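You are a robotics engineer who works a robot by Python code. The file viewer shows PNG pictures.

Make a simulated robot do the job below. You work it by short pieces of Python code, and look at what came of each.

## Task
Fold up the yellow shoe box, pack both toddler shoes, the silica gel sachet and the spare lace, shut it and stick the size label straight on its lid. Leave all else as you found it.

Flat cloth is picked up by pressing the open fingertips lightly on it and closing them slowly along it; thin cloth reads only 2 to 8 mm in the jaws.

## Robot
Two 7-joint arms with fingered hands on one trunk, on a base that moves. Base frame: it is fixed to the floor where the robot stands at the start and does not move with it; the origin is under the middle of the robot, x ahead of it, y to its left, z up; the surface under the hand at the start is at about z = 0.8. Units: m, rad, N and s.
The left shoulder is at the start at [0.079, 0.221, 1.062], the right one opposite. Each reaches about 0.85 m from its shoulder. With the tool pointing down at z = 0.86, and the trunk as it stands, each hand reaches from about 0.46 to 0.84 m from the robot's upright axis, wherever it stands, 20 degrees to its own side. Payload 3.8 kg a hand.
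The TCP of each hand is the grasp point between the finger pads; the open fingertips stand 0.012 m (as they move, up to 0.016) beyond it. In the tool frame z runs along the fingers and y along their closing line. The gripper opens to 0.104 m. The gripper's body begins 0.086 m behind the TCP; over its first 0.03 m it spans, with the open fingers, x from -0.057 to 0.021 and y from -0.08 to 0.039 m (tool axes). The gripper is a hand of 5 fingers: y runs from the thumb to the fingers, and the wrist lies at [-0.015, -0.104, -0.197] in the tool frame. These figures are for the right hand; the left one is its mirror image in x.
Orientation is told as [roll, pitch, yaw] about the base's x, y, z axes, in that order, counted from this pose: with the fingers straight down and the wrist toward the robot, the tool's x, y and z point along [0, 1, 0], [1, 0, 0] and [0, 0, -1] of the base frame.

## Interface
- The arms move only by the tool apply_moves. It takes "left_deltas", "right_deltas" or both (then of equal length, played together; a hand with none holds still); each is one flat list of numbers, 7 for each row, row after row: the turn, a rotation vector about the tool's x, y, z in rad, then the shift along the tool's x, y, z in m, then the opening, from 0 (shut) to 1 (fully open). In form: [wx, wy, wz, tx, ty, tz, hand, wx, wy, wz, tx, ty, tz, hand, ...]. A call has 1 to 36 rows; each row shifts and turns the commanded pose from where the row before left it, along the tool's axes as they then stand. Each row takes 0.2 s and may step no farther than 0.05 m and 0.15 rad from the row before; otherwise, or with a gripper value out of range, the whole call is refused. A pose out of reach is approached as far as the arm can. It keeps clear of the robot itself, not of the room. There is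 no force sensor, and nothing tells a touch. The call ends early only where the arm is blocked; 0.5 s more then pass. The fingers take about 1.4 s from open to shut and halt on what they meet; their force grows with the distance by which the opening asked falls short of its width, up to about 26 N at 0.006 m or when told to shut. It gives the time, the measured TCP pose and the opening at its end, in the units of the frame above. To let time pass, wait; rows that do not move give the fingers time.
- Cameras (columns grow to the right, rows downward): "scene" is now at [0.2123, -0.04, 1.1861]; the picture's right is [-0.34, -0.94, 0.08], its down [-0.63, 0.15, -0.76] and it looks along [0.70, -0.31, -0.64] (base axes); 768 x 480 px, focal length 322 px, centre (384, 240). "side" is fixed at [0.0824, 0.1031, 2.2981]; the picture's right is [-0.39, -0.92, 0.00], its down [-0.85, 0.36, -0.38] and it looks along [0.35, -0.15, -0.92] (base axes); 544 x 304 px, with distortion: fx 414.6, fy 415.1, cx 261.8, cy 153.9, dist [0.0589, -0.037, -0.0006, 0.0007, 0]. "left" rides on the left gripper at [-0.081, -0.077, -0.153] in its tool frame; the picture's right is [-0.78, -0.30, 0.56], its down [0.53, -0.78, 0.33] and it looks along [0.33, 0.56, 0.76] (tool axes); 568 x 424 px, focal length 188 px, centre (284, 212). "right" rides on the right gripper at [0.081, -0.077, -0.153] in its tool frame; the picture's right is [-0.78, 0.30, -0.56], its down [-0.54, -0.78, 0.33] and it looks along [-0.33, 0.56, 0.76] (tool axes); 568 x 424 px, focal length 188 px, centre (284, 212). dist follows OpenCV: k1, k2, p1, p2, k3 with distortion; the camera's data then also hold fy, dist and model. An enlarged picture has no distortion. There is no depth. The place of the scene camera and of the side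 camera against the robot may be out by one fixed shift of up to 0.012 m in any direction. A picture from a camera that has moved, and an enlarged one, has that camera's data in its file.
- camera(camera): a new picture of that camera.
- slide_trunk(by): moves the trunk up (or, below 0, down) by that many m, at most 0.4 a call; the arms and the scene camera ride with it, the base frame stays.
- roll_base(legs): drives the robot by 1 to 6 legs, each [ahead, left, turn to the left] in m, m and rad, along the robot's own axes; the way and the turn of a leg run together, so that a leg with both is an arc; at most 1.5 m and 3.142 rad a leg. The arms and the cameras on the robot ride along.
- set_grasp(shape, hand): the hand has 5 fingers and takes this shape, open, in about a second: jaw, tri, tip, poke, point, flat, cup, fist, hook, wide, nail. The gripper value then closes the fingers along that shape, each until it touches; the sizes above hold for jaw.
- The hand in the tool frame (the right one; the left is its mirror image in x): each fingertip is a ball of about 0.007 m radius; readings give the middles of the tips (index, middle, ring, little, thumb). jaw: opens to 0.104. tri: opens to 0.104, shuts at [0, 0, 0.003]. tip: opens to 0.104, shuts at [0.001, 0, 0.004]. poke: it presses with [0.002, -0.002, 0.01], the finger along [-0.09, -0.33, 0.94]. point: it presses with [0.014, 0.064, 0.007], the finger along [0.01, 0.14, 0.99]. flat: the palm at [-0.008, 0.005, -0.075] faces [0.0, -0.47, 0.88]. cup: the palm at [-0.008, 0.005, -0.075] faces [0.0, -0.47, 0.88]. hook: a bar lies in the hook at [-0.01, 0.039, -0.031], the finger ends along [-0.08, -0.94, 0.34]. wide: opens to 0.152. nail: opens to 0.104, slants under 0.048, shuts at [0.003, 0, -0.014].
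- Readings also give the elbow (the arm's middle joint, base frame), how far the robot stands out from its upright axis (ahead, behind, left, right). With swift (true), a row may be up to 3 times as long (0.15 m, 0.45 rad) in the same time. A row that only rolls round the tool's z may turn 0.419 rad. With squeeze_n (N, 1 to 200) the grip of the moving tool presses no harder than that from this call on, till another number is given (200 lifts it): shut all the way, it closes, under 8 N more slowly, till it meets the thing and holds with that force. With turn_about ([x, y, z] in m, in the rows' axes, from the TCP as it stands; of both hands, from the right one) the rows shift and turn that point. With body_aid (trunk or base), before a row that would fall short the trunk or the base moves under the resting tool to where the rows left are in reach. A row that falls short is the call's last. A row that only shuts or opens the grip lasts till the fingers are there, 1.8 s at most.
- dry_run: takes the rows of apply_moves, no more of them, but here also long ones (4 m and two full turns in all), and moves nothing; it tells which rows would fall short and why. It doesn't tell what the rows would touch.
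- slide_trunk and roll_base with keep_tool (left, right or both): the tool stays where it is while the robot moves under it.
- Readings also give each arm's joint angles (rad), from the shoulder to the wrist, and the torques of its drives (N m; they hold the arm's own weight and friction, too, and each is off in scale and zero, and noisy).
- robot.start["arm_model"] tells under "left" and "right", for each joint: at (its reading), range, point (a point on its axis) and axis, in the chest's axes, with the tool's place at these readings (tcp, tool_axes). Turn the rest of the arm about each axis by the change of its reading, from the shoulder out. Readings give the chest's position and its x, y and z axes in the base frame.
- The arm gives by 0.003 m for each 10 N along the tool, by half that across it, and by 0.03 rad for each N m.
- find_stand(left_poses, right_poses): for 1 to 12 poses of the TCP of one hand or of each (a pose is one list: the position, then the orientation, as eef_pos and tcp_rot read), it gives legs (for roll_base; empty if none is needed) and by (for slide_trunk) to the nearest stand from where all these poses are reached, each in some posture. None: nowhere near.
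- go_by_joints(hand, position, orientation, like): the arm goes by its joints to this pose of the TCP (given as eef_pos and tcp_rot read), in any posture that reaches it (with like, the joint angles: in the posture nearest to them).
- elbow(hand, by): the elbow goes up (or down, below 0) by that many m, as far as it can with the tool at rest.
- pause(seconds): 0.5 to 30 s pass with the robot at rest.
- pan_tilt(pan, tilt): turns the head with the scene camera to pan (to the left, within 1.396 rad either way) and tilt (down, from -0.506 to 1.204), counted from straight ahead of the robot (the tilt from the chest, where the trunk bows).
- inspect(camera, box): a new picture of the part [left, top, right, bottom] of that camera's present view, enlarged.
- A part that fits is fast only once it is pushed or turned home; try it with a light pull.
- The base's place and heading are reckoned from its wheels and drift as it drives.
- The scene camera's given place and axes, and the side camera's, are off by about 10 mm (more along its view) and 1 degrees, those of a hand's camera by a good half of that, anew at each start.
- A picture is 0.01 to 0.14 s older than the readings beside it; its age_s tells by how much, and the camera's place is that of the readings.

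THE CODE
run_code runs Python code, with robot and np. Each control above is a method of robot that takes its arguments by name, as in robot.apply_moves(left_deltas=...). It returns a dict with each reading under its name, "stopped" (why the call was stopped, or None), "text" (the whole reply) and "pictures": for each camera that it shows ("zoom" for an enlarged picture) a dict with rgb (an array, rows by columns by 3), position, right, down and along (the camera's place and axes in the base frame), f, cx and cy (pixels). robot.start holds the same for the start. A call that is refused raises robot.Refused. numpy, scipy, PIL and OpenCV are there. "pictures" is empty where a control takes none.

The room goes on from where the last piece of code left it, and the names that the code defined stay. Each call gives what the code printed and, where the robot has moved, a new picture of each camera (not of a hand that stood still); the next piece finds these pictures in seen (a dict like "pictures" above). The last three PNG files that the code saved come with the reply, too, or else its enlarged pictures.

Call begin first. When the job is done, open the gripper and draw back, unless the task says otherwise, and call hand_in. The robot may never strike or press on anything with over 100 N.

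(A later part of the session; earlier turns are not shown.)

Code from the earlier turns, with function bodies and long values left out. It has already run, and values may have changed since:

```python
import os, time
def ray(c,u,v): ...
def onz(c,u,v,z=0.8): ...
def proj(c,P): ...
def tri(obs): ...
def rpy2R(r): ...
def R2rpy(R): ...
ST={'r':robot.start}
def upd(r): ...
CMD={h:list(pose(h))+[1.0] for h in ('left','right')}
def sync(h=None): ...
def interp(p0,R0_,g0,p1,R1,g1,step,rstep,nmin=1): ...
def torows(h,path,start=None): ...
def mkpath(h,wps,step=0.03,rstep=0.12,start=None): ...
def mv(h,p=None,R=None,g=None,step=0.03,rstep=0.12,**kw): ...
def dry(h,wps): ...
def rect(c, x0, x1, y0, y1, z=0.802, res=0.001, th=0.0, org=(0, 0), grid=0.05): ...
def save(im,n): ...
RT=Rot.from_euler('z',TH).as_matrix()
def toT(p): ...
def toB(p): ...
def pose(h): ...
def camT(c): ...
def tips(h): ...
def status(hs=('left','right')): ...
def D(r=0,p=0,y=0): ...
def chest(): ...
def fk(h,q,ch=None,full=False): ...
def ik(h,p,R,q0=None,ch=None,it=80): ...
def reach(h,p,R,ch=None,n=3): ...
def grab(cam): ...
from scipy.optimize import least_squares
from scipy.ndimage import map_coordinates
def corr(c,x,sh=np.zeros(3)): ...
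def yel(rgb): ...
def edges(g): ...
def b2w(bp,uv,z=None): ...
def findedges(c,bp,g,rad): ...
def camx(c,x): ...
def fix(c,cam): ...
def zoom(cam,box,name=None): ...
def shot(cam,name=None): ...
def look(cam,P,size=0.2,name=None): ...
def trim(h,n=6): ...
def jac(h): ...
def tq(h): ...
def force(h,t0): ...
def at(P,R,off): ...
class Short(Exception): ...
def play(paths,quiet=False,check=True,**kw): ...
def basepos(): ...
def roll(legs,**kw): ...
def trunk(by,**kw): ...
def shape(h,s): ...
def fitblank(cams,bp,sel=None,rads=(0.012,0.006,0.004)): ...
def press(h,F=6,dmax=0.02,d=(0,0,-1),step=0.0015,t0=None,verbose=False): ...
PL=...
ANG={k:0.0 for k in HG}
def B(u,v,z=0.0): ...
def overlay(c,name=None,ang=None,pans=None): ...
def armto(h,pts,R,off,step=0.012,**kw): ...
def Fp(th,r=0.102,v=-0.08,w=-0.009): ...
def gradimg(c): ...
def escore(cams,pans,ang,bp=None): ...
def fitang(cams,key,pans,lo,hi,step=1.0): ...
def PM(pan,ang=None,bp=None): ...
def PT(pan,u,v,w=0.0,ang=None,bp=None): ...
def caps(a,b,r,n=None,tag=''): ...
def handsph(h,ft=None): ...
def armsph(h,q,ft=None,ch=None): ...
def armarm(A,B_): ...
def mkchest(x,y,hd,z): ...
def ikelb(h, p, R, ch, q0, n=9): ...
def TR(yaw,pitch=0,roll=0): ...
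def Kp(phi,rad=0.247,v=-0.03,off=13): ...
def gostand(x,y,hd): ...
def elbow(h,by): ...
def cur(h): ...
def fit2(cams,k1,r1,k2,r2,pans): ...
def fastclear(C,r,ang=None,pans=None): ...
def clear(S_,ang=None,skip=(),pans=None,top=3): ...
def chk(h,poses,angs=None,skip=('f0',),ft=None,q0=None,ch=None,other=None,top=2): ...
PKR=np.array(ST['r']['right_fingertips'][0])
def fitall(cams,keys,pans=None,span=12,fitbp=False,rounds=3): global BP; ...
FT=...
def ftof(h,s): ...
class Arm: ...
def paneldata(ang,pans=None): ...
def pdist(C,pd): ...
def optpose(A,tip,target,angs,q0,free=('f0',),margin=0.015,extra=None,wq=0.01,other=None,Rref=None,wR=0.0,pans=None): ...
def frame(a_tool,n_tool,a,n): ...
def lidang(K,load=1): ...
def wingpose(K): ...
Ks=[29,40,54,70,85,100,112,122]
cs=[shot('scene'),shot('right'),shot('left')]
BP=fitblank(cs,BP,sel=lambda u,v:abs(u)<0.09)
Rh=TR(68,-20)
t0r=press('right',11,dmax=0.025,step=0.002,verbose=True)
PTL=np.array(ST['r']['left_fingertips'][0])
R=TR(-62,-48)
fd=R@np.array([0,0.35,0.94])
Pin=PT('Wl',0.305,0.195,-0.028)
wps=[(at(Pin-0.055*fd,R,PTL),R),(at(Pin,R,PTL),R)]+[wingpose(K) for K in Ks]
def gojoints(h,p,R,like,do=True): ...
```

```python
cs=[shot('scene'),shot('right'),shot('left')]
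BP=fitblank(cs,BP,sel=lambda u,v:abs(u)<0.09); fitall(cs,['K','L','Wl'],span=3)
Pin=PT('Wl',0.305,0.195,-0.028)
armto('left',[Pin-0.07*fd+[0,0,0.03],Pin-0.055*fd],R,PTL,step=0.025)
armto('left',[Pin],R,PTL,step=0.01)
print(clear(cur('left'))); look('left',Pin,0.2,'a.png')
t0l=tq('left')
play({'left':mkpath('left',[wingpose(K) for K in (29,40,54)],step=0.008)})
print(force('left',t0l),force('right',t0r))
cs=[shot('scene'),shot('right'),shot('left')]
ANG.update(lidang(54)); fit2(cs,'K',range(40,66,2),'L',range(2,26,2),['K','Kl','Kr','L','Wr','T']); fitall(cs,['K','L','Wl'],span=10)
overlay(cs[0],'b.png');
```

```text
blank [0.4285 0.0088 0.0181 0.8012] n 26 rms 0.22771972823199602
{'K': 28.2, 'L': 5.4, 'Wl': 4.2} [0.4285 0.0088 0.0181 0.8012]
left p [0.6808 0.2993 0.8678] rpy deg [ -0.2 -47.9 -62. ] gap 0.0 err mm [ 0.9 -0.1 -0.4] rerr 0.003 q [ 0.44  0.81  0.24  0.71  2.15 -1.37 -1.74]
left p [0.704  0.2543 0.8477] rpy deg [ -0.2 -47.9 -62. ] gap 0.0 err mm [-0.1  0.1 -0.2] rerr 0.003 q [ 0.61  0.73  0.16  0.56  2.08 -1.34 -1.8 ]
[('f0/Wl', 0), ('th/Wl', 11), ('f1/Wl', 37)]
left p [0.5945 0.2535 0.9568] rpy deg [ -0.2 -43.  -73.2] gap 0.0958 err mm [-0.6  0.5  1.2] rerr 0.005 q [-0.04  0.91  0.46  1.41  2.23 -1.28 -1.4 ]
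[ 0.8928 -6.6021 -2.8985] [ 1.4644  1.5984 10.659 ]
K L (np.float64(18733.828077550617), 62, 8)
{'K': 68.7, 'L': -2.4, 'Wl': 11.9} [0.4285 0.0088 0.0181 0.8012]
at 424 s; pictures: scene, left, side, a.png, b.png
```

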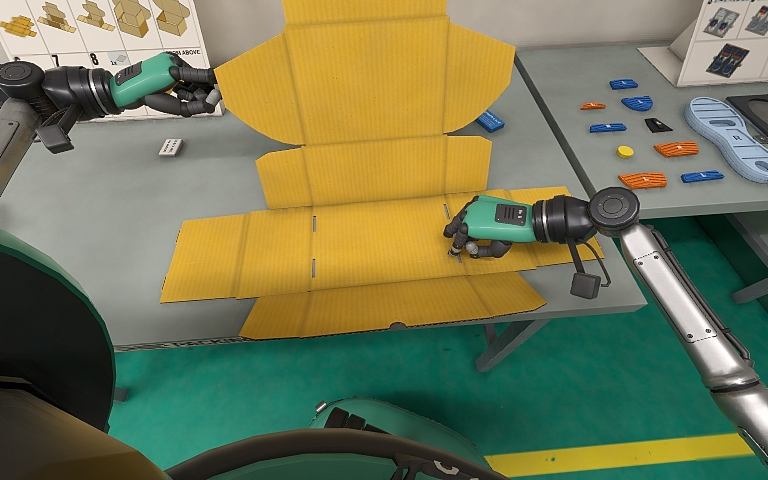

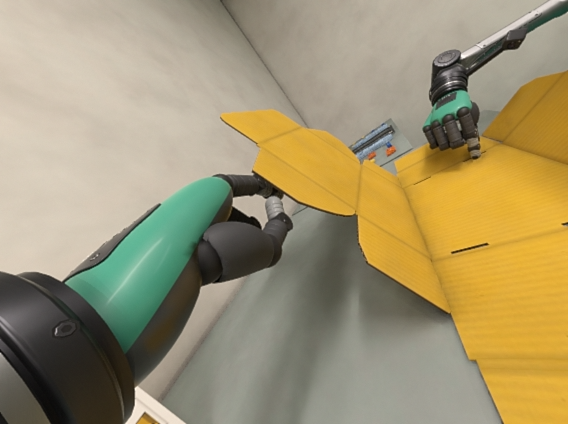

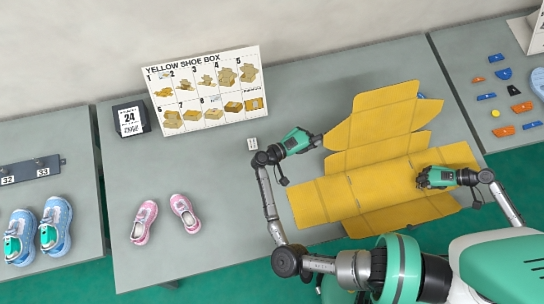

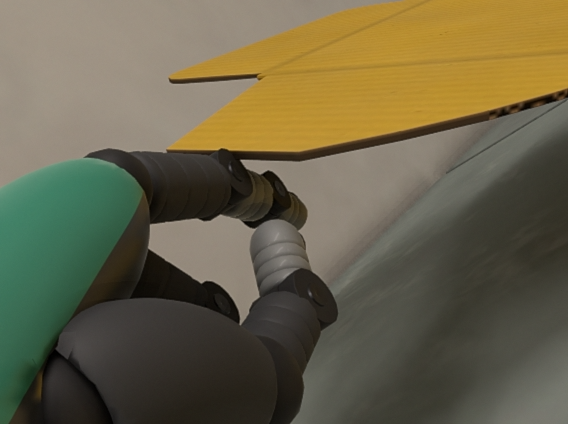

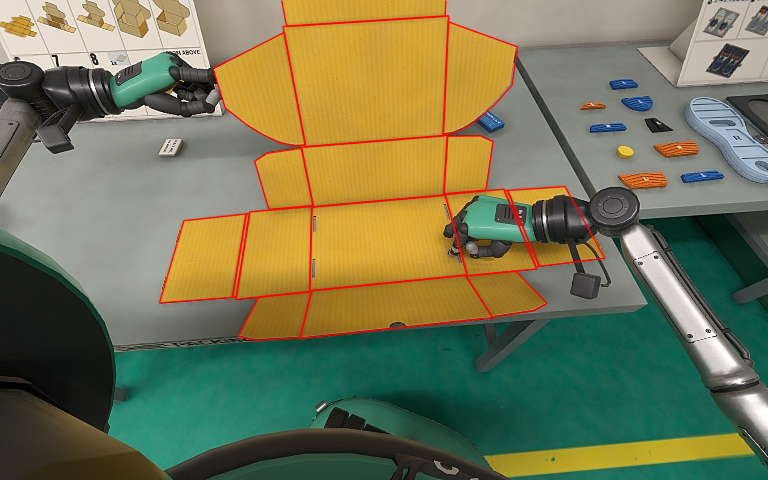

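```python
ES={}
for k,P in PL.items():
    P=np.array(P); L_=[]
    for a,b in zip(P,np.roll(P,-1,0)):
        l=np.linalg.norm(b-a); n=int(l/0.008)
        for t in (np.arange(n)+.5)/max(n,1): L_.append(np.r_[a+(b-a)*t,(b-a)/l])
    ES[k]=np.array(L_)
def allM(ang=None,bp=None): return {k:PM(k,ang,bp) for k in PL}
def visible(c,W,Ms,own,sph):
    o=c['position']; Dv=W-o; L=np.linalg.norm(Dv,axis=1); d=Dv/L[:,None]; ok=(d@c['along'])>0.25
    for k,M in Ms.items():
        if k==own: continue
        Mi=np.linalg.inv(M); oo=Mi[:3,:3]@o+Mi[:3,3]; dd=d@Mi[:3,:3].T; t=-oo[2]/np.where(np.abs(dd[:,2])<1e-9,1e-9,dd[:,2])
        X=oo[:2]+dd[:,:2]*t[:,None]; P=np.array(PL[k]); E=np.roll(P,-1,0)-P; V=X[:,None]-P; cr=E[:,0]*V[...,1]-E[:,1]*V[...,0]
        ok&=~(((cr>=0).all(1)|(cr<=0).all(1))&(t>0)&(t<L-0.004))
    C,r=sph; V=C-o; keep=np.linalg.norm(V,axis=1)>r+0.015; V=V[keep]; r=r[keep]; t=d@V.T; dist2=(V*V).sum(1)-t*t
    ok&=~((dist2<(r+0.003)**2)&(t>0)&(t<L[:,None])).any(1)
    return ok
def robsph():
    S_=[s for h in ('left','right') for s in cur(h)]
    return np.array([s[0] for s in S_]),np.array([s[1] for s in S_]),np.array([s[2] for s in S_]),np.array([h for h in ('left','right') for s in cur(h)])
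def fitm(cams,keys,fitbp=False,rads=(10,6,4,2.5),pans=None,prior=15.0):
    global BP
    C,r,tg,hh=robsph(); x0=np.r_[[ANG[k] for k in keys],BP[:3]*[1000,1000,57.3] if fitbp else []]; x=x0.copy(); n=len(keys)
    def unpack(x): return dict(zip(keys,x[:n])),(np.r_[x[n:]/[1000,1000,57.3],BP[3]] if fitbp else BP)
    for rad in rads:
        Ms=allM(*unpack(x)); obs=[]
        for c in cams:
            gx,gy=gradimg(c); m=~((hh==c['name'])&(tg=='cam')); sph=(C[m],r[m])
            for k in (pans or PL):
                E=ES[k]; H=np.c_[E[:,:2],np.zeros(len(E)),np.ones(len(E))]; W=(H@Ms[k].T)[:,:3]; ok=visible(c,W,Ms,k,sph)
                if not ok.any(): continue
                W=W[ok];H=H[ok]; px=proj(c,W); t=proj(c,W+0.001*E[ok,2:]@Ms[k][:3,:2].T)-px; t/=np.linalg.norm(t,axis=1)[:,None]+1e-12; nn=np.c_[t[:,1],-t[:,0]]
                s=np.linspace(-rad,rad,int(rad*4)+1); Q=px[:,None]+nn[:,None]*s[None,:,None]-0.5
                ins=(Q.min((1,2))>1)&(Q[...,0].max(1)<gx.shape[1]-2)&(Q[...,1].max(1)<gx.shape[0]-2)
                G=np.sqrt(sum((map_coordinates(gx[...,i],[Q[...,1],Q[...,0]],order=1)*nn[:,:1]+map_coordinates(gy[...,i],[Q[...,1],Q[...,0]],order=1)*nn[:,1:])**2 for i in range(3)))
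                j=(np.minimum(G,25)*np.exp(-0.5*(s/rad)**2)+0.05*G).argmax(1); g=G[np.arange(len(j)),j]; good=ins&(g>3.0)&(j>0)&(j<len(s)-1)
                if good.any(): obs.append((c,k,H[good],(px+nn*s[j][:,None])[good],nn[good],np.minimum(g[good]/12,1)))
        def res(x):
            a,b=unpack(x); Ms={k:PM(k,a,b) for k in set(o[1] for o in obs)}
            return np.concatenate([((proj(c,(H@Ms[k].T)[:,:3])-p)*nn).sum(1)*w for c,k,H,p,nn,w in obs]+[(x-x0)/prior])
        s_=least_squares(res,x,loss='cauchy',f_scale=max(rad/4,0.8),diff_step=None,max_nfev=15); x=s_.x
    a,b=unpack(x); ANG.update({k:float(v) for k,v in a.items()}); BP=b
    J=s_.jac; sd=np.sqrt(np.diag(np.linalg.inv(J.T@J+1e-9*np.eye(len(x)))))
    print({k:'%.1f±%.1f'%(ANG[k],sd[i]) for i,k in enumerate(keys)},'BP',BP[:3],'n',len(s_.fun),'med',round(float(np.median(np.abs(s_.fun))),2))
def cams3(): return [shot('scene'),shot('right'),shot('left')]
ANG.update({'K':62,'L':8,'Wl':12})
t=time.time(); fitm(cs,['K','L','Wl','Wr','T','Kl','Kr','F','Fl','Fr'],True); print(time.time()-t)
overlay(cs[2],'a.png');
```

```text
{'K': '68.2±0.2', 'L': '-1.3±0.3', 'Wl': '12.0±0.3', 'Wr': '-0.2±0.4', 'T': '3.2±0.4', 'Kl': '0.5±0.3', 'Kr': '-0.6±0.5', 'F': '34.3±0.1', 'Fl': '0.6±0.3', 'Fr': '1.2±0.3'} BP [0.4293 0.0085 0.0151] n 2403 med 0.46
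1.61936616897583
at 424 s; pictures: a.png
```

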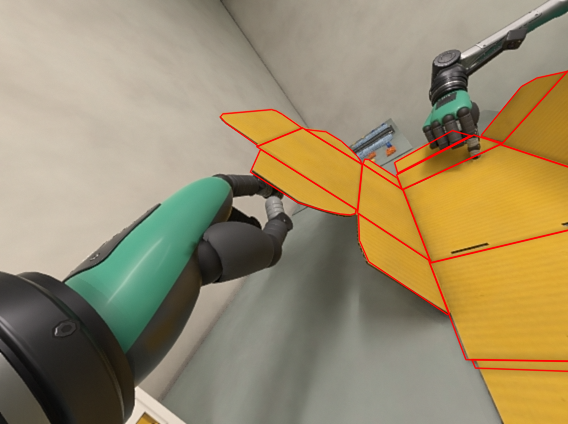

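```python
def wingpose2(K,L=2,W=13):
    t=np.clip((K-68)/54,0,1); R=TR(-74-21*min(1,t*1.6),-43+13*t)
    return at(PT('Wl',0.305,0.193,-0.011,{'K':K,'L':L,'Wl':W}),R,PTL),R
print(np.linalg.inv(PM('Wl'))@np.r_[tips('left')[0],1])
play({'left':mkpath('left',[wingpose2(K) for K in (74,82,91,100)],step=0.008)})
ANG.update({'K':100,'L':2}); cs=cams3(); fitm(cs,['K','L','Wl','Wr','T','Kl','Kr'],True)
print(np.linalg.inv(PM('Wl'))@np.r_[tips('left')[0],1],clear(cur('right'),pans=['K','Kr','L','Wr','T']))
overlay(cs[2],'a.png');
```

```text
[ 0.3009  0.1933 -0.0157  1.    ]
left p [0.4834 0.2516 0.9787] rpy deg [  0.2 -35.2 -93.8] gap 0.0958 err mm [ 0.6 -0.7  0.6] rerr 0.006 q [-0.3   0.94  0.67  1.67  2.26 -1.55 -1.35]
{'K': '98.1±0.1', 'L': '2.9±0.2', 'Wl': '9.8±0.2', 'Wr': '-0.8±0.3', 'T': '0.9±0.4', 'Kl': '0.9±0.3', 'Kr': '-0.4±0.5'} BP [0.4256 0.0106 0.0422] n 2449 med 0.49
[ 0.3046  0.1889 -0.011   1.    ] [('f0/table', 0), ('th0/table', 25), ('th/table', 31)]
at 428 s; pictures: scene, left, side, a.png
```

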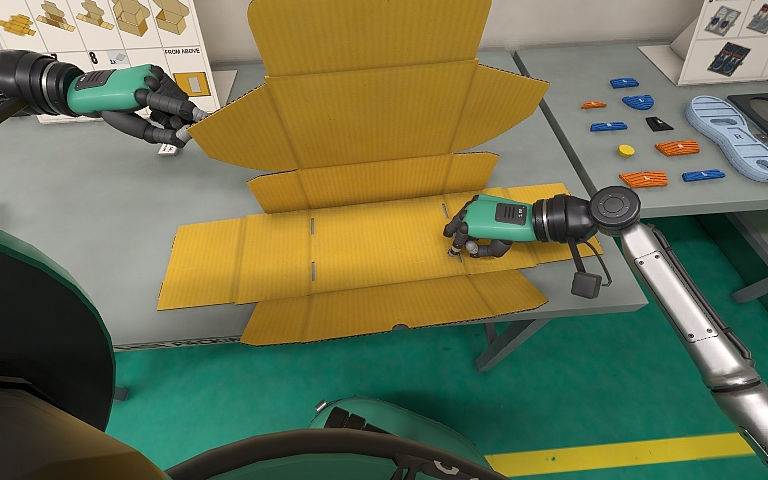

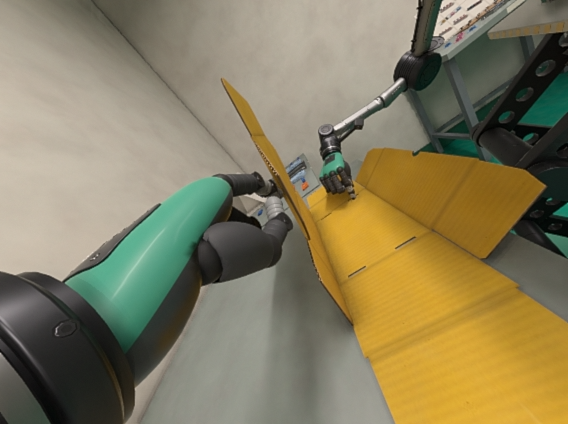

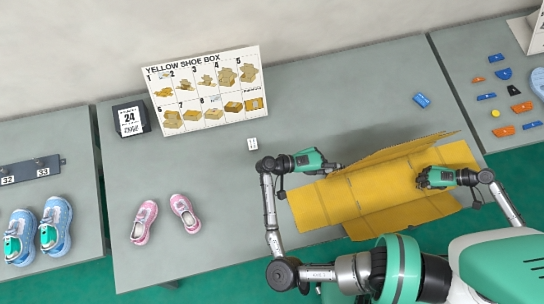

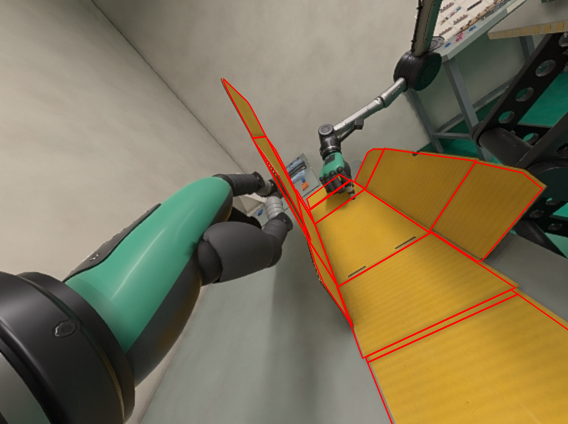

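```python
play({'left':mkpath('left',[wingpose2(K,3,10) for K in (106,114,123)],step=0.007)})
ANG.update({'K':121,'L':3}); cs=cams3(); fitm(cs,['K','L','Wl','Wr','T','Kl','Kr'],True)
print(np.linalg.inv(PM('Wl'))@np.r_[tips('left')[0],1],clear(cur('right'),pans=['K','Kr','L','Wr','T'],skip=('f0',)))
overlay(cs[2],'a.png');
play({'left':mkpath('left',[wingpose2(K,2,8) for K in (110,95,80,70)],step=0.01)})
upd(robot.pause(seconds=1))
cs=cams3(); ANG.update({'L':0,'Wl':1}); fitang(cs,'K',['K','L','Wl','Wr','T','Kl','Kr'],65,115); fitm(cs,['K','L','Wl','Wr','T','Kl','Kr'],True)
overlay(cs[2],'b.png');
```

```text
left p [0.3965 0.2537 0.9494] rpy deg [  0.1 -30.  -94.6] gap 0.0958 err mm [-0.9 -1.3  0.8] rerr 0.007 q [-0.56  0.71  0.87  1.98  2.13 -1.6  -1.33]
{'K': '122.4±0.1', 'L': '2.6±0.2', 'Wl': '9.6±0.2', 'Wr': '0.3±0.3', 'T': '1.4±0.2', 'Kl': '-0.8±0.2', 'Kr': '0.6±0.5'} BP [0.4258 0.0116 0.0465] n 2090 med 0.46
[ 0.3054  0.1915 -0.0089  1.    ] [('palm/Wr', 13), ('f3/Wr', 18), ('palm/L', 24)]
left p [0.5769 0.2587 0.9655] rpy deg [  0.2 -42.5 -75.6] gap 0.0958 err mm [ 0.1 -1.7  0.3] rerr 0.004 q [-0.12  0.92  0.53  1.47  2.25 -1.31 -1.38]
K = 79.0 score 22066 median 10126
{'K': '80.8±0.1', 'L': '-2.3±0.2', 'Wl': '0.6±0.2', 'Wr': '-1.0±0.3', 'T': '1.7±0.4', 'Kl': '0.1±0.3', 'Kr': '-0.6±0.5'} BP [0.4256 0.011  0.0434] n 2372 med 0.45
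at 437 s; pictures: scene, left, side, a.png, b.png
```

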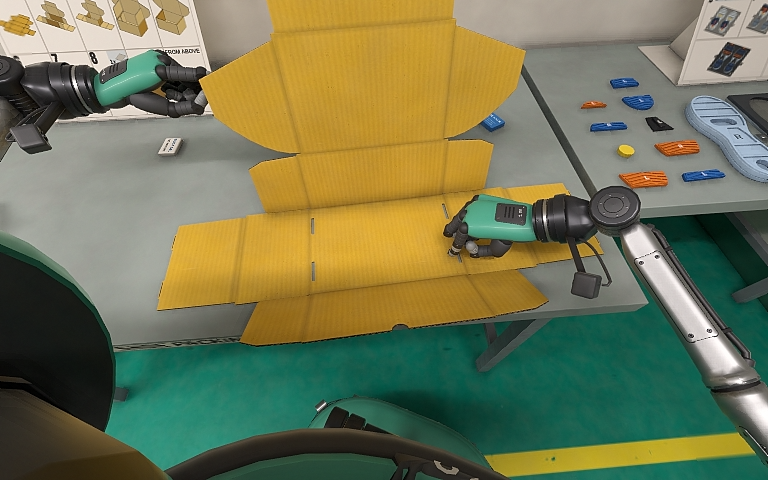

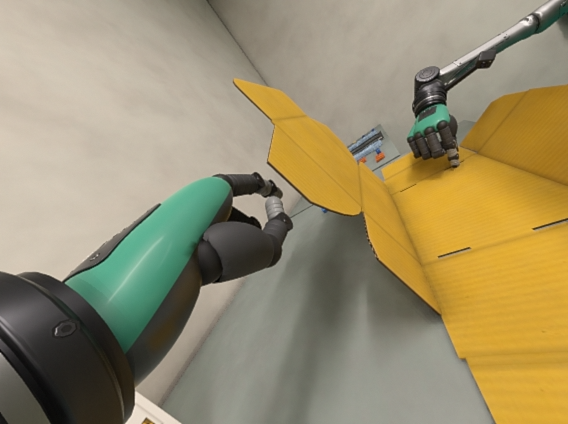

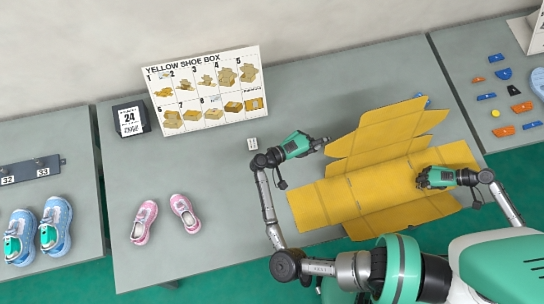

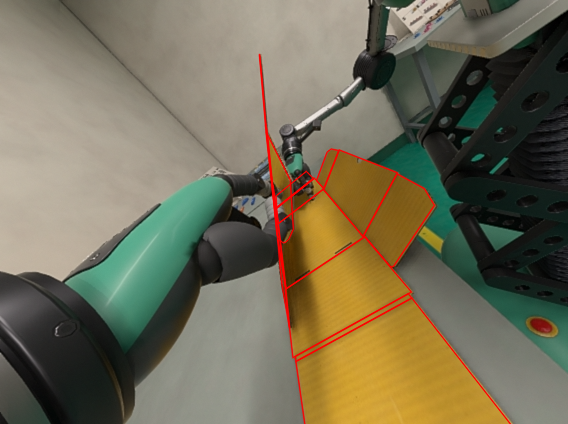

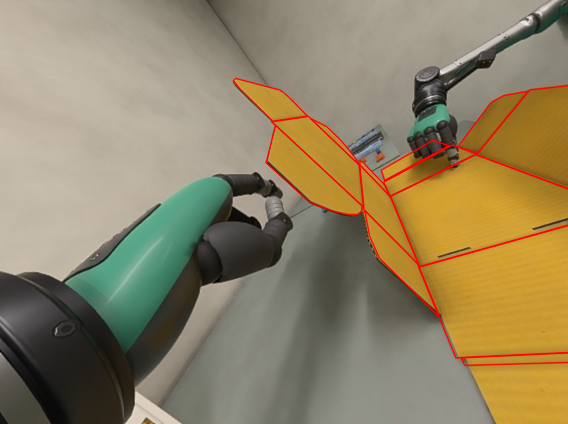

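```python
out=[]
for u_ in (-0.055,-0.068):
  for v_ in (-0.115,-0.16,-0.2):
    for yw in (50,65,80):
      for pi in (-20,-32):
        R=TR(yw,pi); p=at(B(u_,v_,0.0095),R,PKR); q,e=ik('right',p,R); S_=armsph('right',q,ftof('right','poke'))
        c_=clear(S_,{'K':133,'L':3},skip=('f0',),top=3); out.append((c_[0][1],u_,v_,yw,pi,round(e*1000),c_))
for o in sorted(out,reverse=True)[:12]: print(o)
```

```text
(19, -0.068, -0.2, 50, -20, 0, [('palm/Wr', 19), ('f2/Wr', 24), ('th/Fr', 24)])
(14, -0.068, -0.2, 65, -20, 0, [('palm/Wr', 14), ('f2/Wr', 19), ('f3/Wr', 20)])
(13, -0.055, -0.2, 50, -20, 0, [('palm/Wr', 13), ('f2/Wr', 20), ('f1/Wr', 21)])
(11, -0.055, -0.2, 50, -32, 0, [('th0/table', 11), ('th0/Sr', 14), ('th0/Rr', 16)])
(11, -0.068, -0.2, 65, -32, 0, [('th0/table', 11), ('th0/Ir', 15), ('th0/Rr', 17)])
(11, -0.068, -0.2, 50, -32, 0, [('th0/table', 11), ('th/table', 17), ('th/Fr', 19)])
(10, -0.055, -0.2, 80, -32, 0, [('th0/Ir', 10), ('th0/table', 11), ('th0/Rr', 15)])
(10, -0.055, -0.2, 65, -20, 0, [('palm/Wr', 10), ('f2/Wr', 16), ('f1/Wr', 18)])
(10, -0.055, -0.2, 65, -32, 0, [('th0/Ir', 10), ('th0/table', 11), ('th0/Rr', 12)])
(10, -0.068, -0.2, 80, -32, 0, [('th0/Ir', 10), ('th0/table', 11), ('th0/Rr', 15)])
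(8, -0.068, -0.2, 80, -20, 0, [('palm/Wr', 8), ('f3/Wr', 13), ('f2/Wr', 15)])
(7, -0.055, -0.2, 80, -20, 0, [('palm/Wr', 7), ('f2/Wr', 11), ('f3/Wr', 16)])
at 437 s; pictures: none, as the robot has not moved
```

```python
mv('right',CMD['right'][0]+[0,0,0.03],step=0.01,quiet=True)
Rh=TR(50,-20)
armto('right',[B(-0.064,-0.19,0.04)],Rh,PKR,step=0.025); armto('right',[B(-0.064,-0.19,0.014)],Rh,PKR,step=0.01)
t0r=press('right',13,dmax=0.025,step=0.002)
play({'left':mkpath('left',[wingpose2(K,3,10) for K in (85,100,112,122)],step=0.009)})
ANG.update({'K':121,'L':3,'Wl':10}); cs=cams3(); fitm(cs,['K','L','Wl','Wr','T'],True)
print(np.linalg.inv(PM('Wl'))@np.r_[tips('left')[0],1],clear(cur('right'),{'K':133},pans=['K','Kr','L','Wr','T'],skip=('f0',)))
play({'left':mkpath('left',[wingpose2(K,3,10) for K in (128,133)],step=0.006)})
ANG.update({'K':132}); cs=cams3(); fitm(cs,['K','L','Wl','Wr','T'],True)
overlay(cs[2],'a.png');
play({'left':mkpath('left',[wingpose2(K,2,8) for K in (120,105,90,78)],step=0.01)})
upd(robot.pause(seconds=1))
cs=cams3(); ANG.update({'L':0,'Wl':1}); fitang(cs,'K',['K','L','Wl','Wr','T','Kl','Kr'],75,115); fitm(cs,['K','L','Wl','Wr','T','Kl','Kr'],True)
```

```text
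right p [ 0.3719 -0.183   0.8421] rpy deg [ -0.1 -20.1  50.5] gap 0.0002 err mm [1.5 1.4 0.3] rerr 0.008 q [ 0.38  0.6  -0.5   1.85  1.38 -1.04 -0.86]
right p [ 0.3716 -0.1823  0.8146] rpy deg [  0.1 -20.1  50. ] gap 0.0002 err mm [ 1.2  2.  -1.2] rerr 0.001 q [ 0.36  0.59 -0.52  1.8   1.38 -1.01 -0.92]
press right s 0.014 p [ 0.3723 -0.1834  0.8117] err [2.  0.9 9.9] f [-1.7 -0.2 15.3]
left p [0.3988 0.2533 0.9513] rpy deg [  0.3 -30.1 -94.8] gap 0.0 err mm [-1.6 -2.1  0.5] rerr 0.007 q [-0.55  0.72  0.87  1.97  2.14 -1.59 -1.33]
{'K': '122.7±0.1', 'L': '1.8±0.2', 'Wl': '7.2±0.2', 'Wr': '0.3±0.2', 'T': '1.8±0.2'} BP [0.4242 0.0116 0.0529] n 2338 med 0.45
[ 0.3047  0.1892 -0.0092  1.    ] [('palm/Wr', 12), ('f2/Wr', 19), ('f3/Wr', 19)]
left p [0.3648 0.2536 0.9239] rpy deg [  0.3 -30.2 -94.5] gap 0.0 err mm [-0.1 -0.3 -0.2] rerr 0.013 q [-0.65  0.6   0.88  2.05  2.1  -1.6  -1.4 ]
{'K': '130.4±0.1', 'L': '7.4±0.2', 'Wl': '9.5±0.3', 'Wr': '0.7±0.2', 'T': '-12.1±0.3'} BP [0.4237 0.0123 0.0571] n 2102 med 0.4
left p [0.5475 0.2616 0.9753] rpy deg [ -0.2 -40.6 -80. ] gap 0.0 err mm [ 0.4 -0.5  0.5] rerr 0.003 q [-0.2   0.94  0.6   1.53  2.27 -1.38 -1.36]
K = 104.0 score 24721 median 11579
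{'K': '104.4±0.1', 'L': '1.0±0.2', 'Wl': '2.1±0.2', 'Wr': '-0.6±0.3', 'T': '-1.4±0.3', 'Kl': '0.8±0.2', 'Kr': '0.3±0.4'} BP [0.4257 0.0138 0.0638] n 2403 med 0.44
at 458 s; pictures: scene, right, left, side, a.png
```

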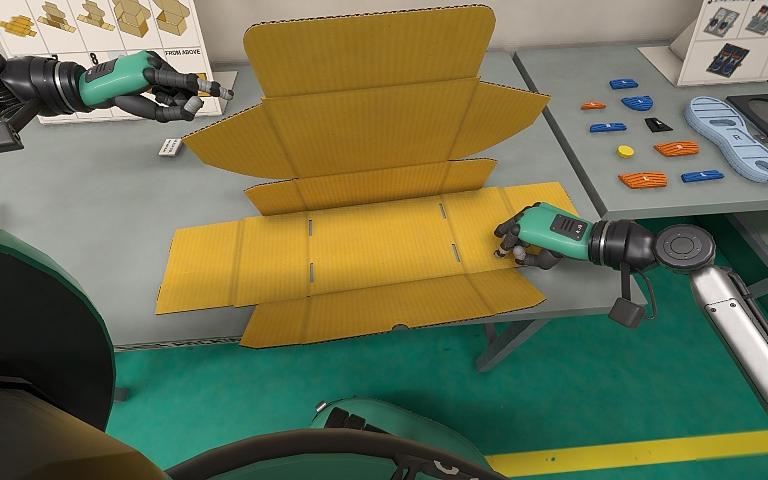

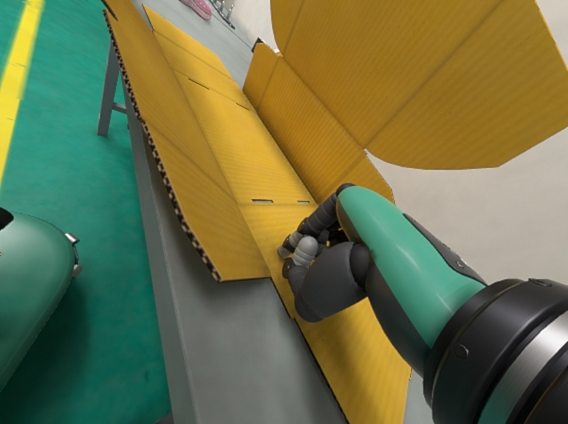

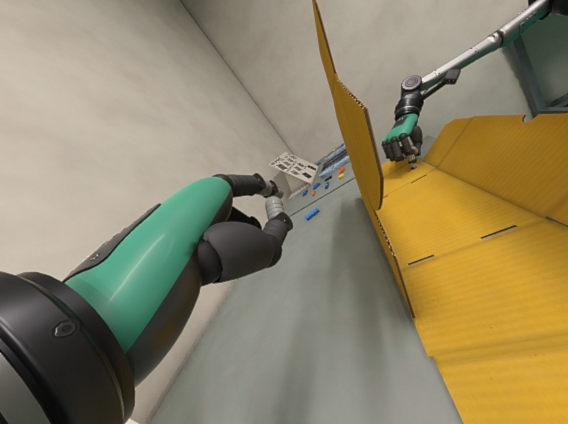

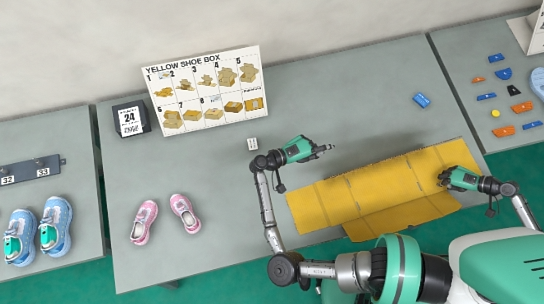

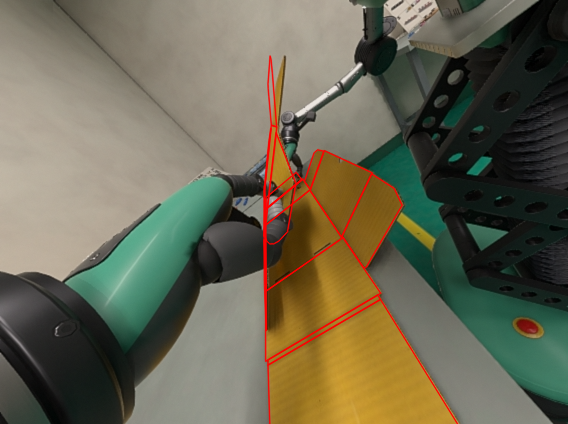

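```python
for w in (10,20):
    upd(robot.pause(seconds=w)); cs=cams3(); fitm(cs,['K','L','Wl','Wr','T','F'],True,rads=(6,4,2.5))
```

```text
{'K': '104.4±0.1', 'L': '1.0±0.2', 'Wl': '2.0±0.1', 'Wr': '-0.7±0.3', 'T': '-1.4±0.2', 'F': '34.3±0.1'} BP [0.4258 0.0137 0.0641] n 2427 med 0.42
{'K': '104.4±0.1', 'L': '1.0±0.2', 'Wl': '2.0±0.1', 'Wr': '-0.6±0.3', 'T': '-1.4±0.2', 'F': '34.3±0.1'} BP [0.4258 0.0136 0.0641] n 2423 med 0.39
at 488 s; pictures: scene, side
```

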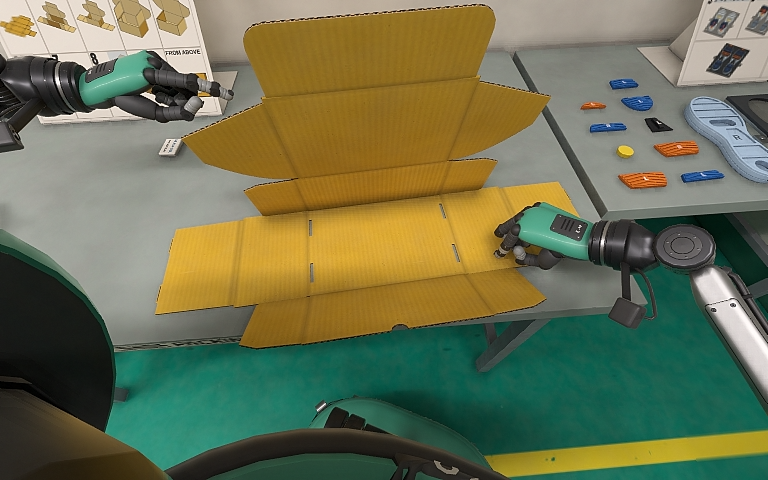

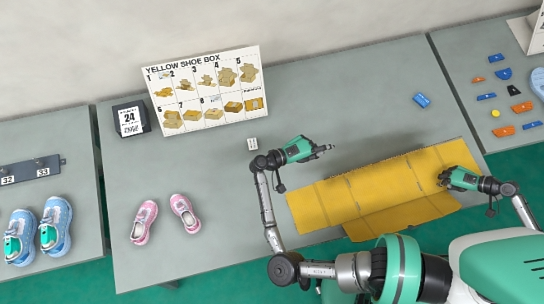

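```python
Rw=TR(-80,-35)
def Wp(K,v=0.195,w=0.010,W=0,L=0): return PT('Wl',0.305,v,w,{'K':K,'L':L,'Wl':W})
armto('left',[Wp(82,0.27,-0.011),Wp(95,0.27),Wp(110,0.27),Wp(110)],Rw,PTL,step=0.02)
print(clear(cur('left')))
armto('left',[Wp(100),Wp(90,W=-3),Wp(78,W=-5,L=-2)],Rw,PTL,step=0.008,quiet=True)
ANG.update({'K':79,'L':-2,'Wl':-5}); cs=cams3(); fitm(cs,['K','L','Wl','Wr','T'],True)
armto('left',[Wp(90),Wp(108)],Rw,PTL,step=0.008,quiet=True); upd(robot.pause(seconds=1))
cs=cams3(); ANG.update({'L':0,'Wl':1}); fitang(cs,'K',['K','L','Wl','Wr','T','Kl','Kr'],75,115); fitm(cs,['K','L','Wl','Wr','T'],True)
```

```text
left p [0.4216 0.2586 0.9679] rpy deg [  0.1 -35.  -79.9] gap 0.0 err mm [ 0.8 -2.4  0.8] rerr 0.004 q [-0.56  0.6   0.95  2.03  2.11 -1.45 -1.22]
[('f0/Wl', 8), ('f1/Wl', 17), ('th/Wl', 23)]
{'K': '78.7±0.2', 'L': '-3.6±0.3', 'Wl': '-1.7±0.3', 'Wr': '-0.3±0.3', 'T': '1.3±0.4'} BP [0.426  0.0141 0.0619] n 2614 med 0.45
K = 83.0 score 23676 median 11452
{'K': '84.9±0.2', 'L': '-2.9±0.3', 'Wl': '-1.7±0.4', 'Wr': '-0.6±0.3', 'T': '1.4±0.6'} BP [0.4254 0.0143 0.0633] n 2607 med 0.5
at 501 s; pictures: scene, left, side
```

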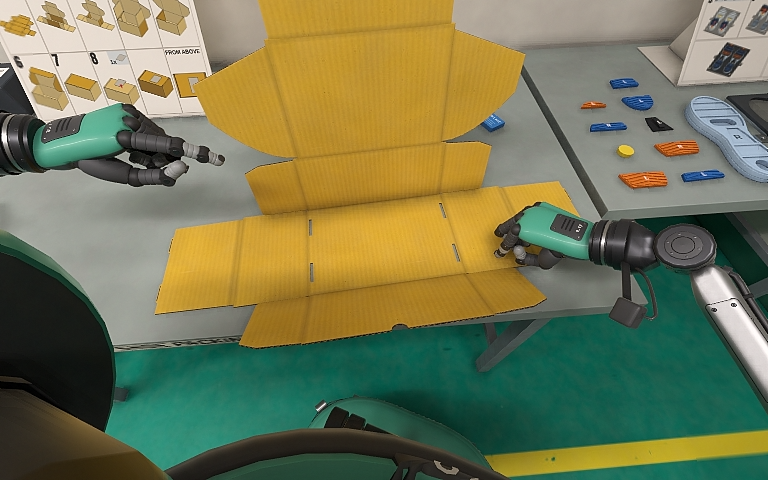

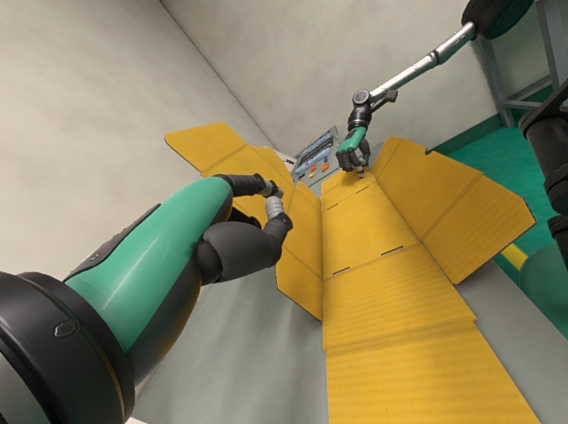

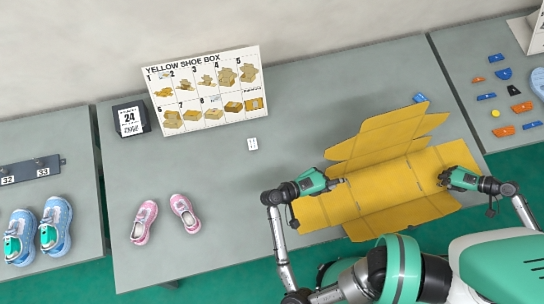

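```python
armto('left',[Wp(108,0.30)],Rw,PTL,step=0.02,quiet=True); shape('left','poke')
PKL=np.array(ST['r']['left_fingertips'][0]); print(PKL)
out=[]
for u_ in (0.0,0.02,0.04):
  for v_ in (0.115,0.14,0.17,0.2):
    for yw in (-60,-75,-90):
      for pi in (-10,-22):
        R=TR(yw,pi); p=at(B(u_,v_,0.0095),R,PKL); q,e=ik('left',p,R); S_=armsph('left',q,ftof('left','poke'))
        c_=sorted(sum([clear(S_,{'F':f},skip=('f0',),top=2) for f in (100,115,131)],[]),key=lambda x:x[1])[:2]; out.append((c_[0][1],u_,v_,yw,pi,round(e*1000),c_))
for v_ in (0.115,0.14,0.17,0.2):
    for o in sorted([o for o in out if o[2]==v_],reverse=True)[:2]: print(o)
Rn=D(0,-25,3); TH6=FT['nail6'][4]
Fs=[20,34,60,90,110,131]
chk('right',[(at(Fp(f,0.1,0.035),Rn,TH6),Rn) for f in Fs],[{'F':max(f,34)} for f in Fs],skip=('th',),ft=FT['nail6'])
```

```text
[-0.0015 -0.0002  0.0031]
(15, 0.02, 0.115, -90, -10, 0, [('palm/F', 15), ('palm/K', 16)])
(14, 0.02, 0.115, -90, -22, 0, [('palm/Kl', 14), ('palm/Kl', 14)])
(15, 0.02, 0.14, -90, -10, 0, [('palm/Kl', 15), ('palm/Kl', 15)])
(14, 0.02, 0.14, -90, -22, 0, [('palm/Kl', 14), ('palm/Kl', 14)])
(17, 0.02, 0.17, -75, -22, 0, [('palm/Fl', 17), ('palm/Kl', 19)])
(15, 0.02, 0.17, -75, -10, 0, [('palm/Kl', 15), ('palm/Kl', 15)])
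(22, 0.02, 0.2, -60, -22, 0, [('th0/Il', 22), ('th0/Il', 22)])
(20, 0.02, 0.2, -75, -22, 0, [('f3/Kl', 20), ('f3/Kl', 20)])
0 e0 [-0.74 -0.12 -0.83  2.24 -0.71 -0.56  0.07] [('f1/F', 10), ('f2/F', 13)] 
1 e0 [-0.71 -0.15 -0.87  2.27 -0.71 -0.63  0.03] [('th0/F', 18), ('f1/F', 34)] 
2 e0 [-0.62 -0.25 -0.92  2.27 -0.69 -0.76 -0.04] [('th0/F', 24), ('f1/F', 29)] 
3 e0 [-0.44 -0.37 -0.89  2.16 -0.66 -0.87 -0.05] [('f1/F', 30), ('th0/F', 33)] 
4 e0 [-0.25 -0.37 -0.86  2.05 -0.62 -0.93  0.06] [('f1/F', 34), ('f3/F', 36)] 
5 e0 [-0.11 -0.37 -0.81  1.91 -0.58 -0.92  0.13] [('f1/F', 39), ('f3/F', 40)]
at 504 s; pictures: scene, left, side
```

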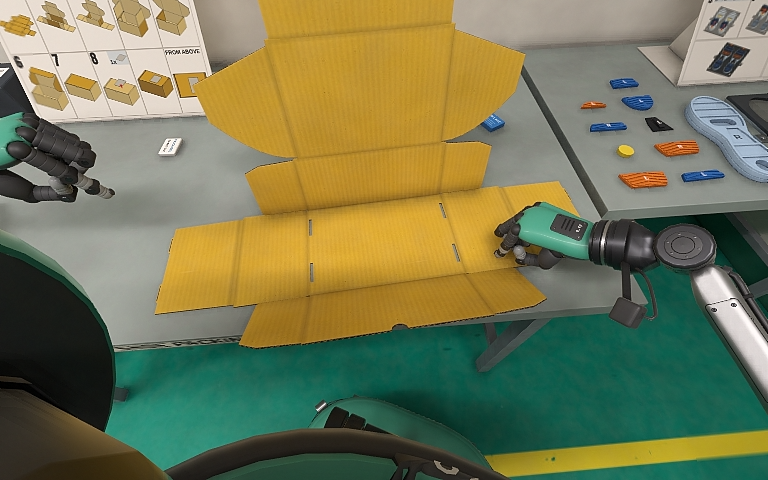

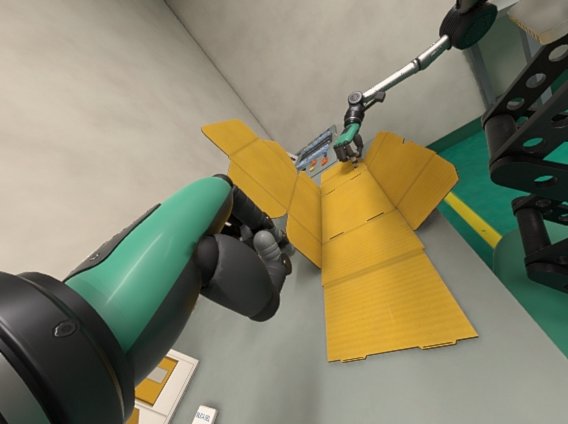

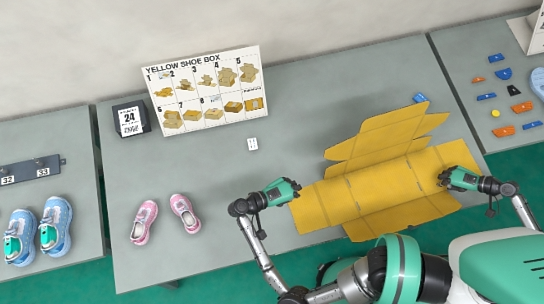

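```python
mv('right',CMD['right'][0]+[0,0,0.03],step=0.01,quiet=True); mv('right',[0.36,-0.27,0.95],TR(20,-15))
mv('left',[0.33,0.45,0.98],TR(-60,-15))
shape('right','nail'); mv('right',g=0.6,quiet=True)
gostand(-0.11,0.0457,-25); gostand(-0.11,0.01,3.5); trunk(0.03)
upd(robot.pan_tilt(pan=0,tilt=0.85))
cs=cams3(); fitm(cs,['K','L','F'],True); status()
```

```text
right p [ 0.3609 -0.2682  0.9501] rpy deg [  0.3 -15.1  20.1] gap 0.0002 err mm [0.9 1.8 0.1] rerr 0.006 q [ 0.38  0.78 -0.3   2.17  1.04 -1.12 -0.1 ]
left p [0.3301 0.4494 0.9788] rpy deg [  0.2 -15.  -59.9] gap 0.0 err mm [ 0.1 -0.6 -1.2] rerr 0.004 q [-0.86  0.4   1.51  2.    2.01 -1.7  -1.18]
base [-0.1161  0.0514 -0.4389] None
base [-0.1106  0.0042  0.0711] None
chest [-0.1168  0.0073  1.2169] None {}
{'K': '86.1±0.2', 'L': '-4.6±0.3', 'F': '33.4±0.1'} BP [0.426  0.0152 0.0609] n 2836 med 0.48
left p [-0.0053  0.5229  1.0088] rpy deg [  0.3 -15.2 -30.9] gap 0.0 err mm [-0.5  0.   0.4] rerr 0.002 q [-0.58  0.39  1.52  1.99  1.84 -1.91 -1.09]
right p [ 0.3682 -0.0884  0.978 ] rpy deg [  0.3 -15.1  49. ] gap 0.0621 err mm [-0.7  0.5 -0.2] rerr 0.001 q [ 0.42  0.86 -0.39  2.14  1.08 -1.03 -0.07]
at 519 s; pictures: scene, right, left, side
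```

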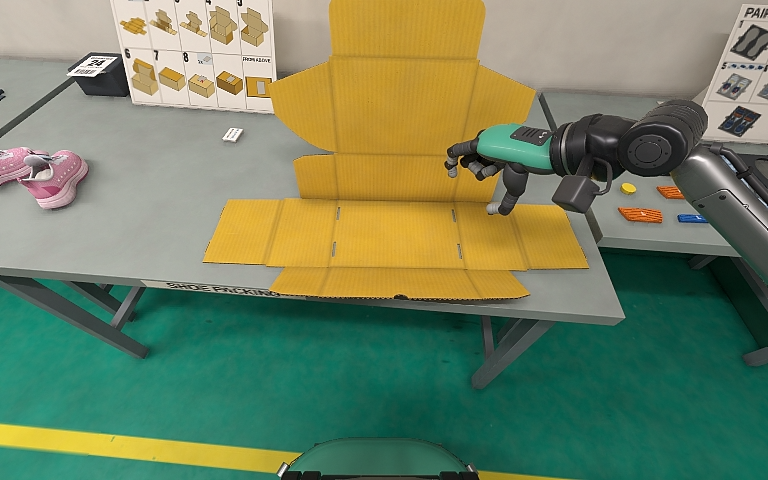

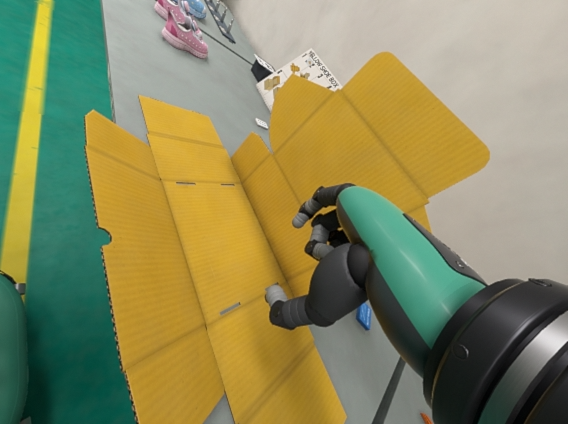

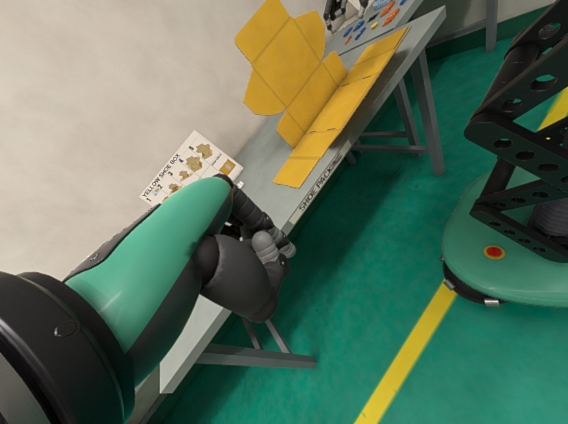

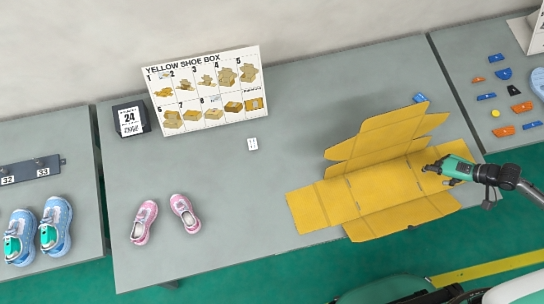

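```python
def TB(yaw,pitch=0,roll=0): return TR(yaw+np.degrees(BP[2]),pitch,roll)
Rh=TB(-88,-12)
mv('left',[0.28,0.36,1.0],TR(-50,-10))
armto('left',[B(0.018,0.16,0.10),B(0.018,0.112,0.04)],Rh,PKL,step=0.025); trim('left',4)
armto('left',[B(0.018,0.112,0.015)],Rh,PKL,step=0.01)
t0l=press('left',12,dmax=0.025,step=0.002)
print([clear(cur('left'),{'F':f},skip=('f0',)) for f in (100,115,131)])
Rn=TB(0,-25); TH6=np.array(ST['r']['right_fingertips'][4]); print(TH6)
armto('right',[B(-0.13,-0.06,0.13),B(-0.21,0.025,0.095),B(-0.21,0.025,0.035),Fp(24,0.099,0.025)],Rn,TH6,step=0.02)
print(clear(cur('right')),armarm(cur('left'),cur('right')))
chk('right',[(at(Fp(f,0.099,0.025),Rn,TH6),Rn) for f in Fs],[{'F':max(f,34)} for f in Fs],skip=('th',),other=cur('left'))
```

```text
left p [0.2798 0.363  1.0014] rpy deg [ -0.1  -9.9 -50.1] gap 0.0 err mm [-0.2  3.   1.4] rerr 0.003 q [-0.2   1.13  0.43  2.    1.76 -1.23 -0.73]
left p [0.4378 0.1311 0.8421] rpy deg [  0.  -12.2 -84.6] gap 0.0 err mm [-0.7  2.4 -0.7] rerr 0.004 q [ 0.87  0.37 -0.66  1.03  1.52 -1.32 -1.34]
trim left [-0.1896  1.0389 -0.8988] sd [0.4568 0.4338 0.6057] [-0.0035 -0.0003 -0.0002] [0.     0.     0.0004]
left p [0.4372 0.1302 0.8179] rpy deg [ -0.1 -11.6 -84.6] gap 0.0 err mm [-1.4  1.5  0.1] rerr 0.008 q [ 0.86  0.35 -0.67  0.96  1.51 -1.3  -1.4 ]
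press left s 0.014 p [0.4399 0.1289 0.8128] err [1.4 0.2 9. ] f [-1.6  0.3 13.4]
[[('palm/K', 16), ('palm/Kl', 17), ('palm/L', 18)], [('palm/K', 16), ('palm/Kl', 17), ('palm/L', 18)], [('th0/Fl', 12), ('palm/F', 13), ('palm/K', 16)]]
[ 0.0003 -0.0388 -0.0041]
right p [0.2802 0.0312 0.8453] rpy deg [  0.2 -25.    3.4] gap 0.0621 err mm [-0.8  0.1 -0. ] rerr 0.003 q [ 0.02  0.32 -0.94  2.11 -0.77 -1.22  1.06]
[('th/F', 13), ('f1/F', 18), ('f2/F', 21)] ('elbow/cam', 121)
0 e0 [ 0.02  0.32 -0.94  2.09 -0.78 -1.21  1.08] [('f1/F', 11), ('f2/F', 13)] ('cam/elbow', 123)
1 e0 [ 0.05  0.3  -0.93  2.12 -0.74 -1.25  1.02] [('th0/F', 17), ('f1/F', 34)] ('cam/elbow', 116)
2 e0 [ 0.14  0.25 -0.87  2.13 -0.64 -1.29  0.91] [('th0/F', 24), ('f1/F', 29)] ('f0/palm', 96)
3 e0 [ 0.26  0.19 -0.8   2.04 -0.53 -1.28  0.85] [('f1/F', 29), ('th0/F', 33)] ('f0/palm', 71)
4 e0 [ 0.33  0.16 -0.77  1.93 -0.48 -1.23  0.84] [('f1/F', 33), ('f3/F', 35)] ('f0/palm', 62)
5 e0 [ 0.39  0.14 -0.74  1.79 -0.46 -1.15  0.85] [('f1/F', 39), ('f3/F', 39)] ('f0/f1', 60)
at 538 s; pictures: scene, right, left, side
```

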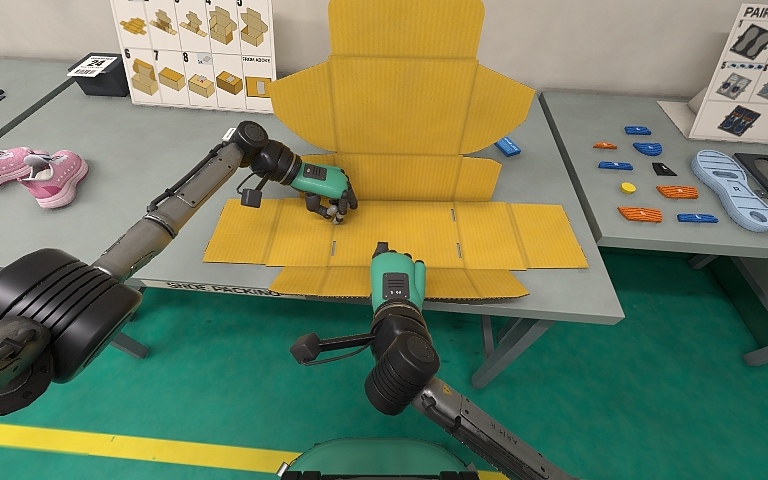

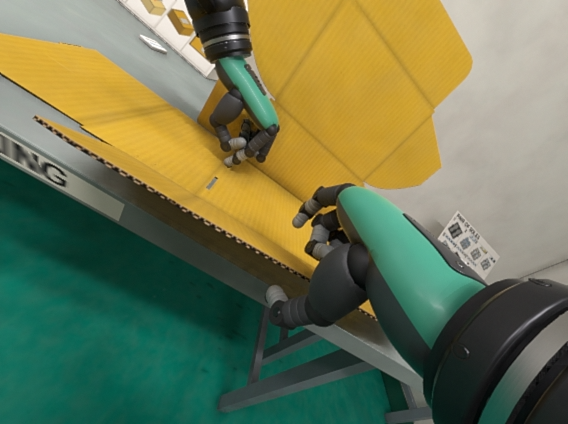

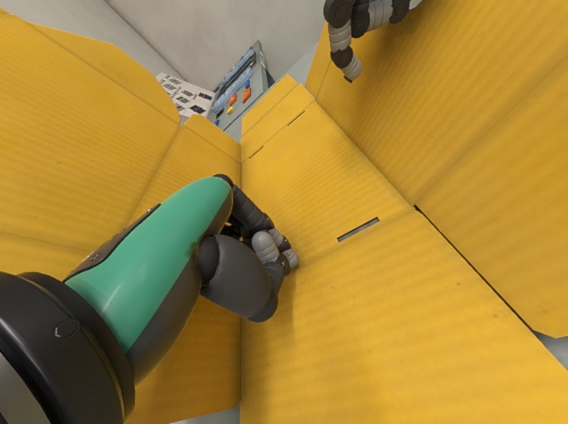

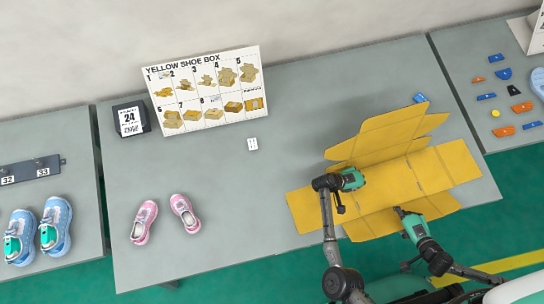

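```python
def foldF(a0,a1,n=5,v=0.025): armto('right',[Fp(f,0.099,v) for f in np.linspace(a0,a1,n)],Rn,TH6,step=0.009,quiet=True)
foldF(34,122,8)
ANG['F']=122; cs=cams3(); fitm(cs,['F','Fl','Fr','K','L'],True); overlay(cs[1],'a.png')
foldF(110,68,4); upd(robot.pause(seconds=0.5))
cs=cams3(); fitang(cs,'F',['F','Fl','Fr'],65,120); fitm(cs,['F','Fl','Fr'],True); overlay(cs[1],'b.png');
```

```text
{'F': '119.9±0.1', 'Fl': '-2.2±0.2', 'Fr': '-1.7±0.3', 'K': '84.4±0.2', 'L': '-2.1±0.3'} BP [0.4292 0.0132 0.0923] n 1544 med 0.35
F = 79.0 score 10213 median 6576
{'F': '78.8±0.1', 'Fl': '-0.6±0.2', 'Fr': '-0.2±0.3'} BP [0.429  0.012  0.0936] n 1818 med 0.48
at 547 s; pictures: scene, right, side, a.png, b.png
```

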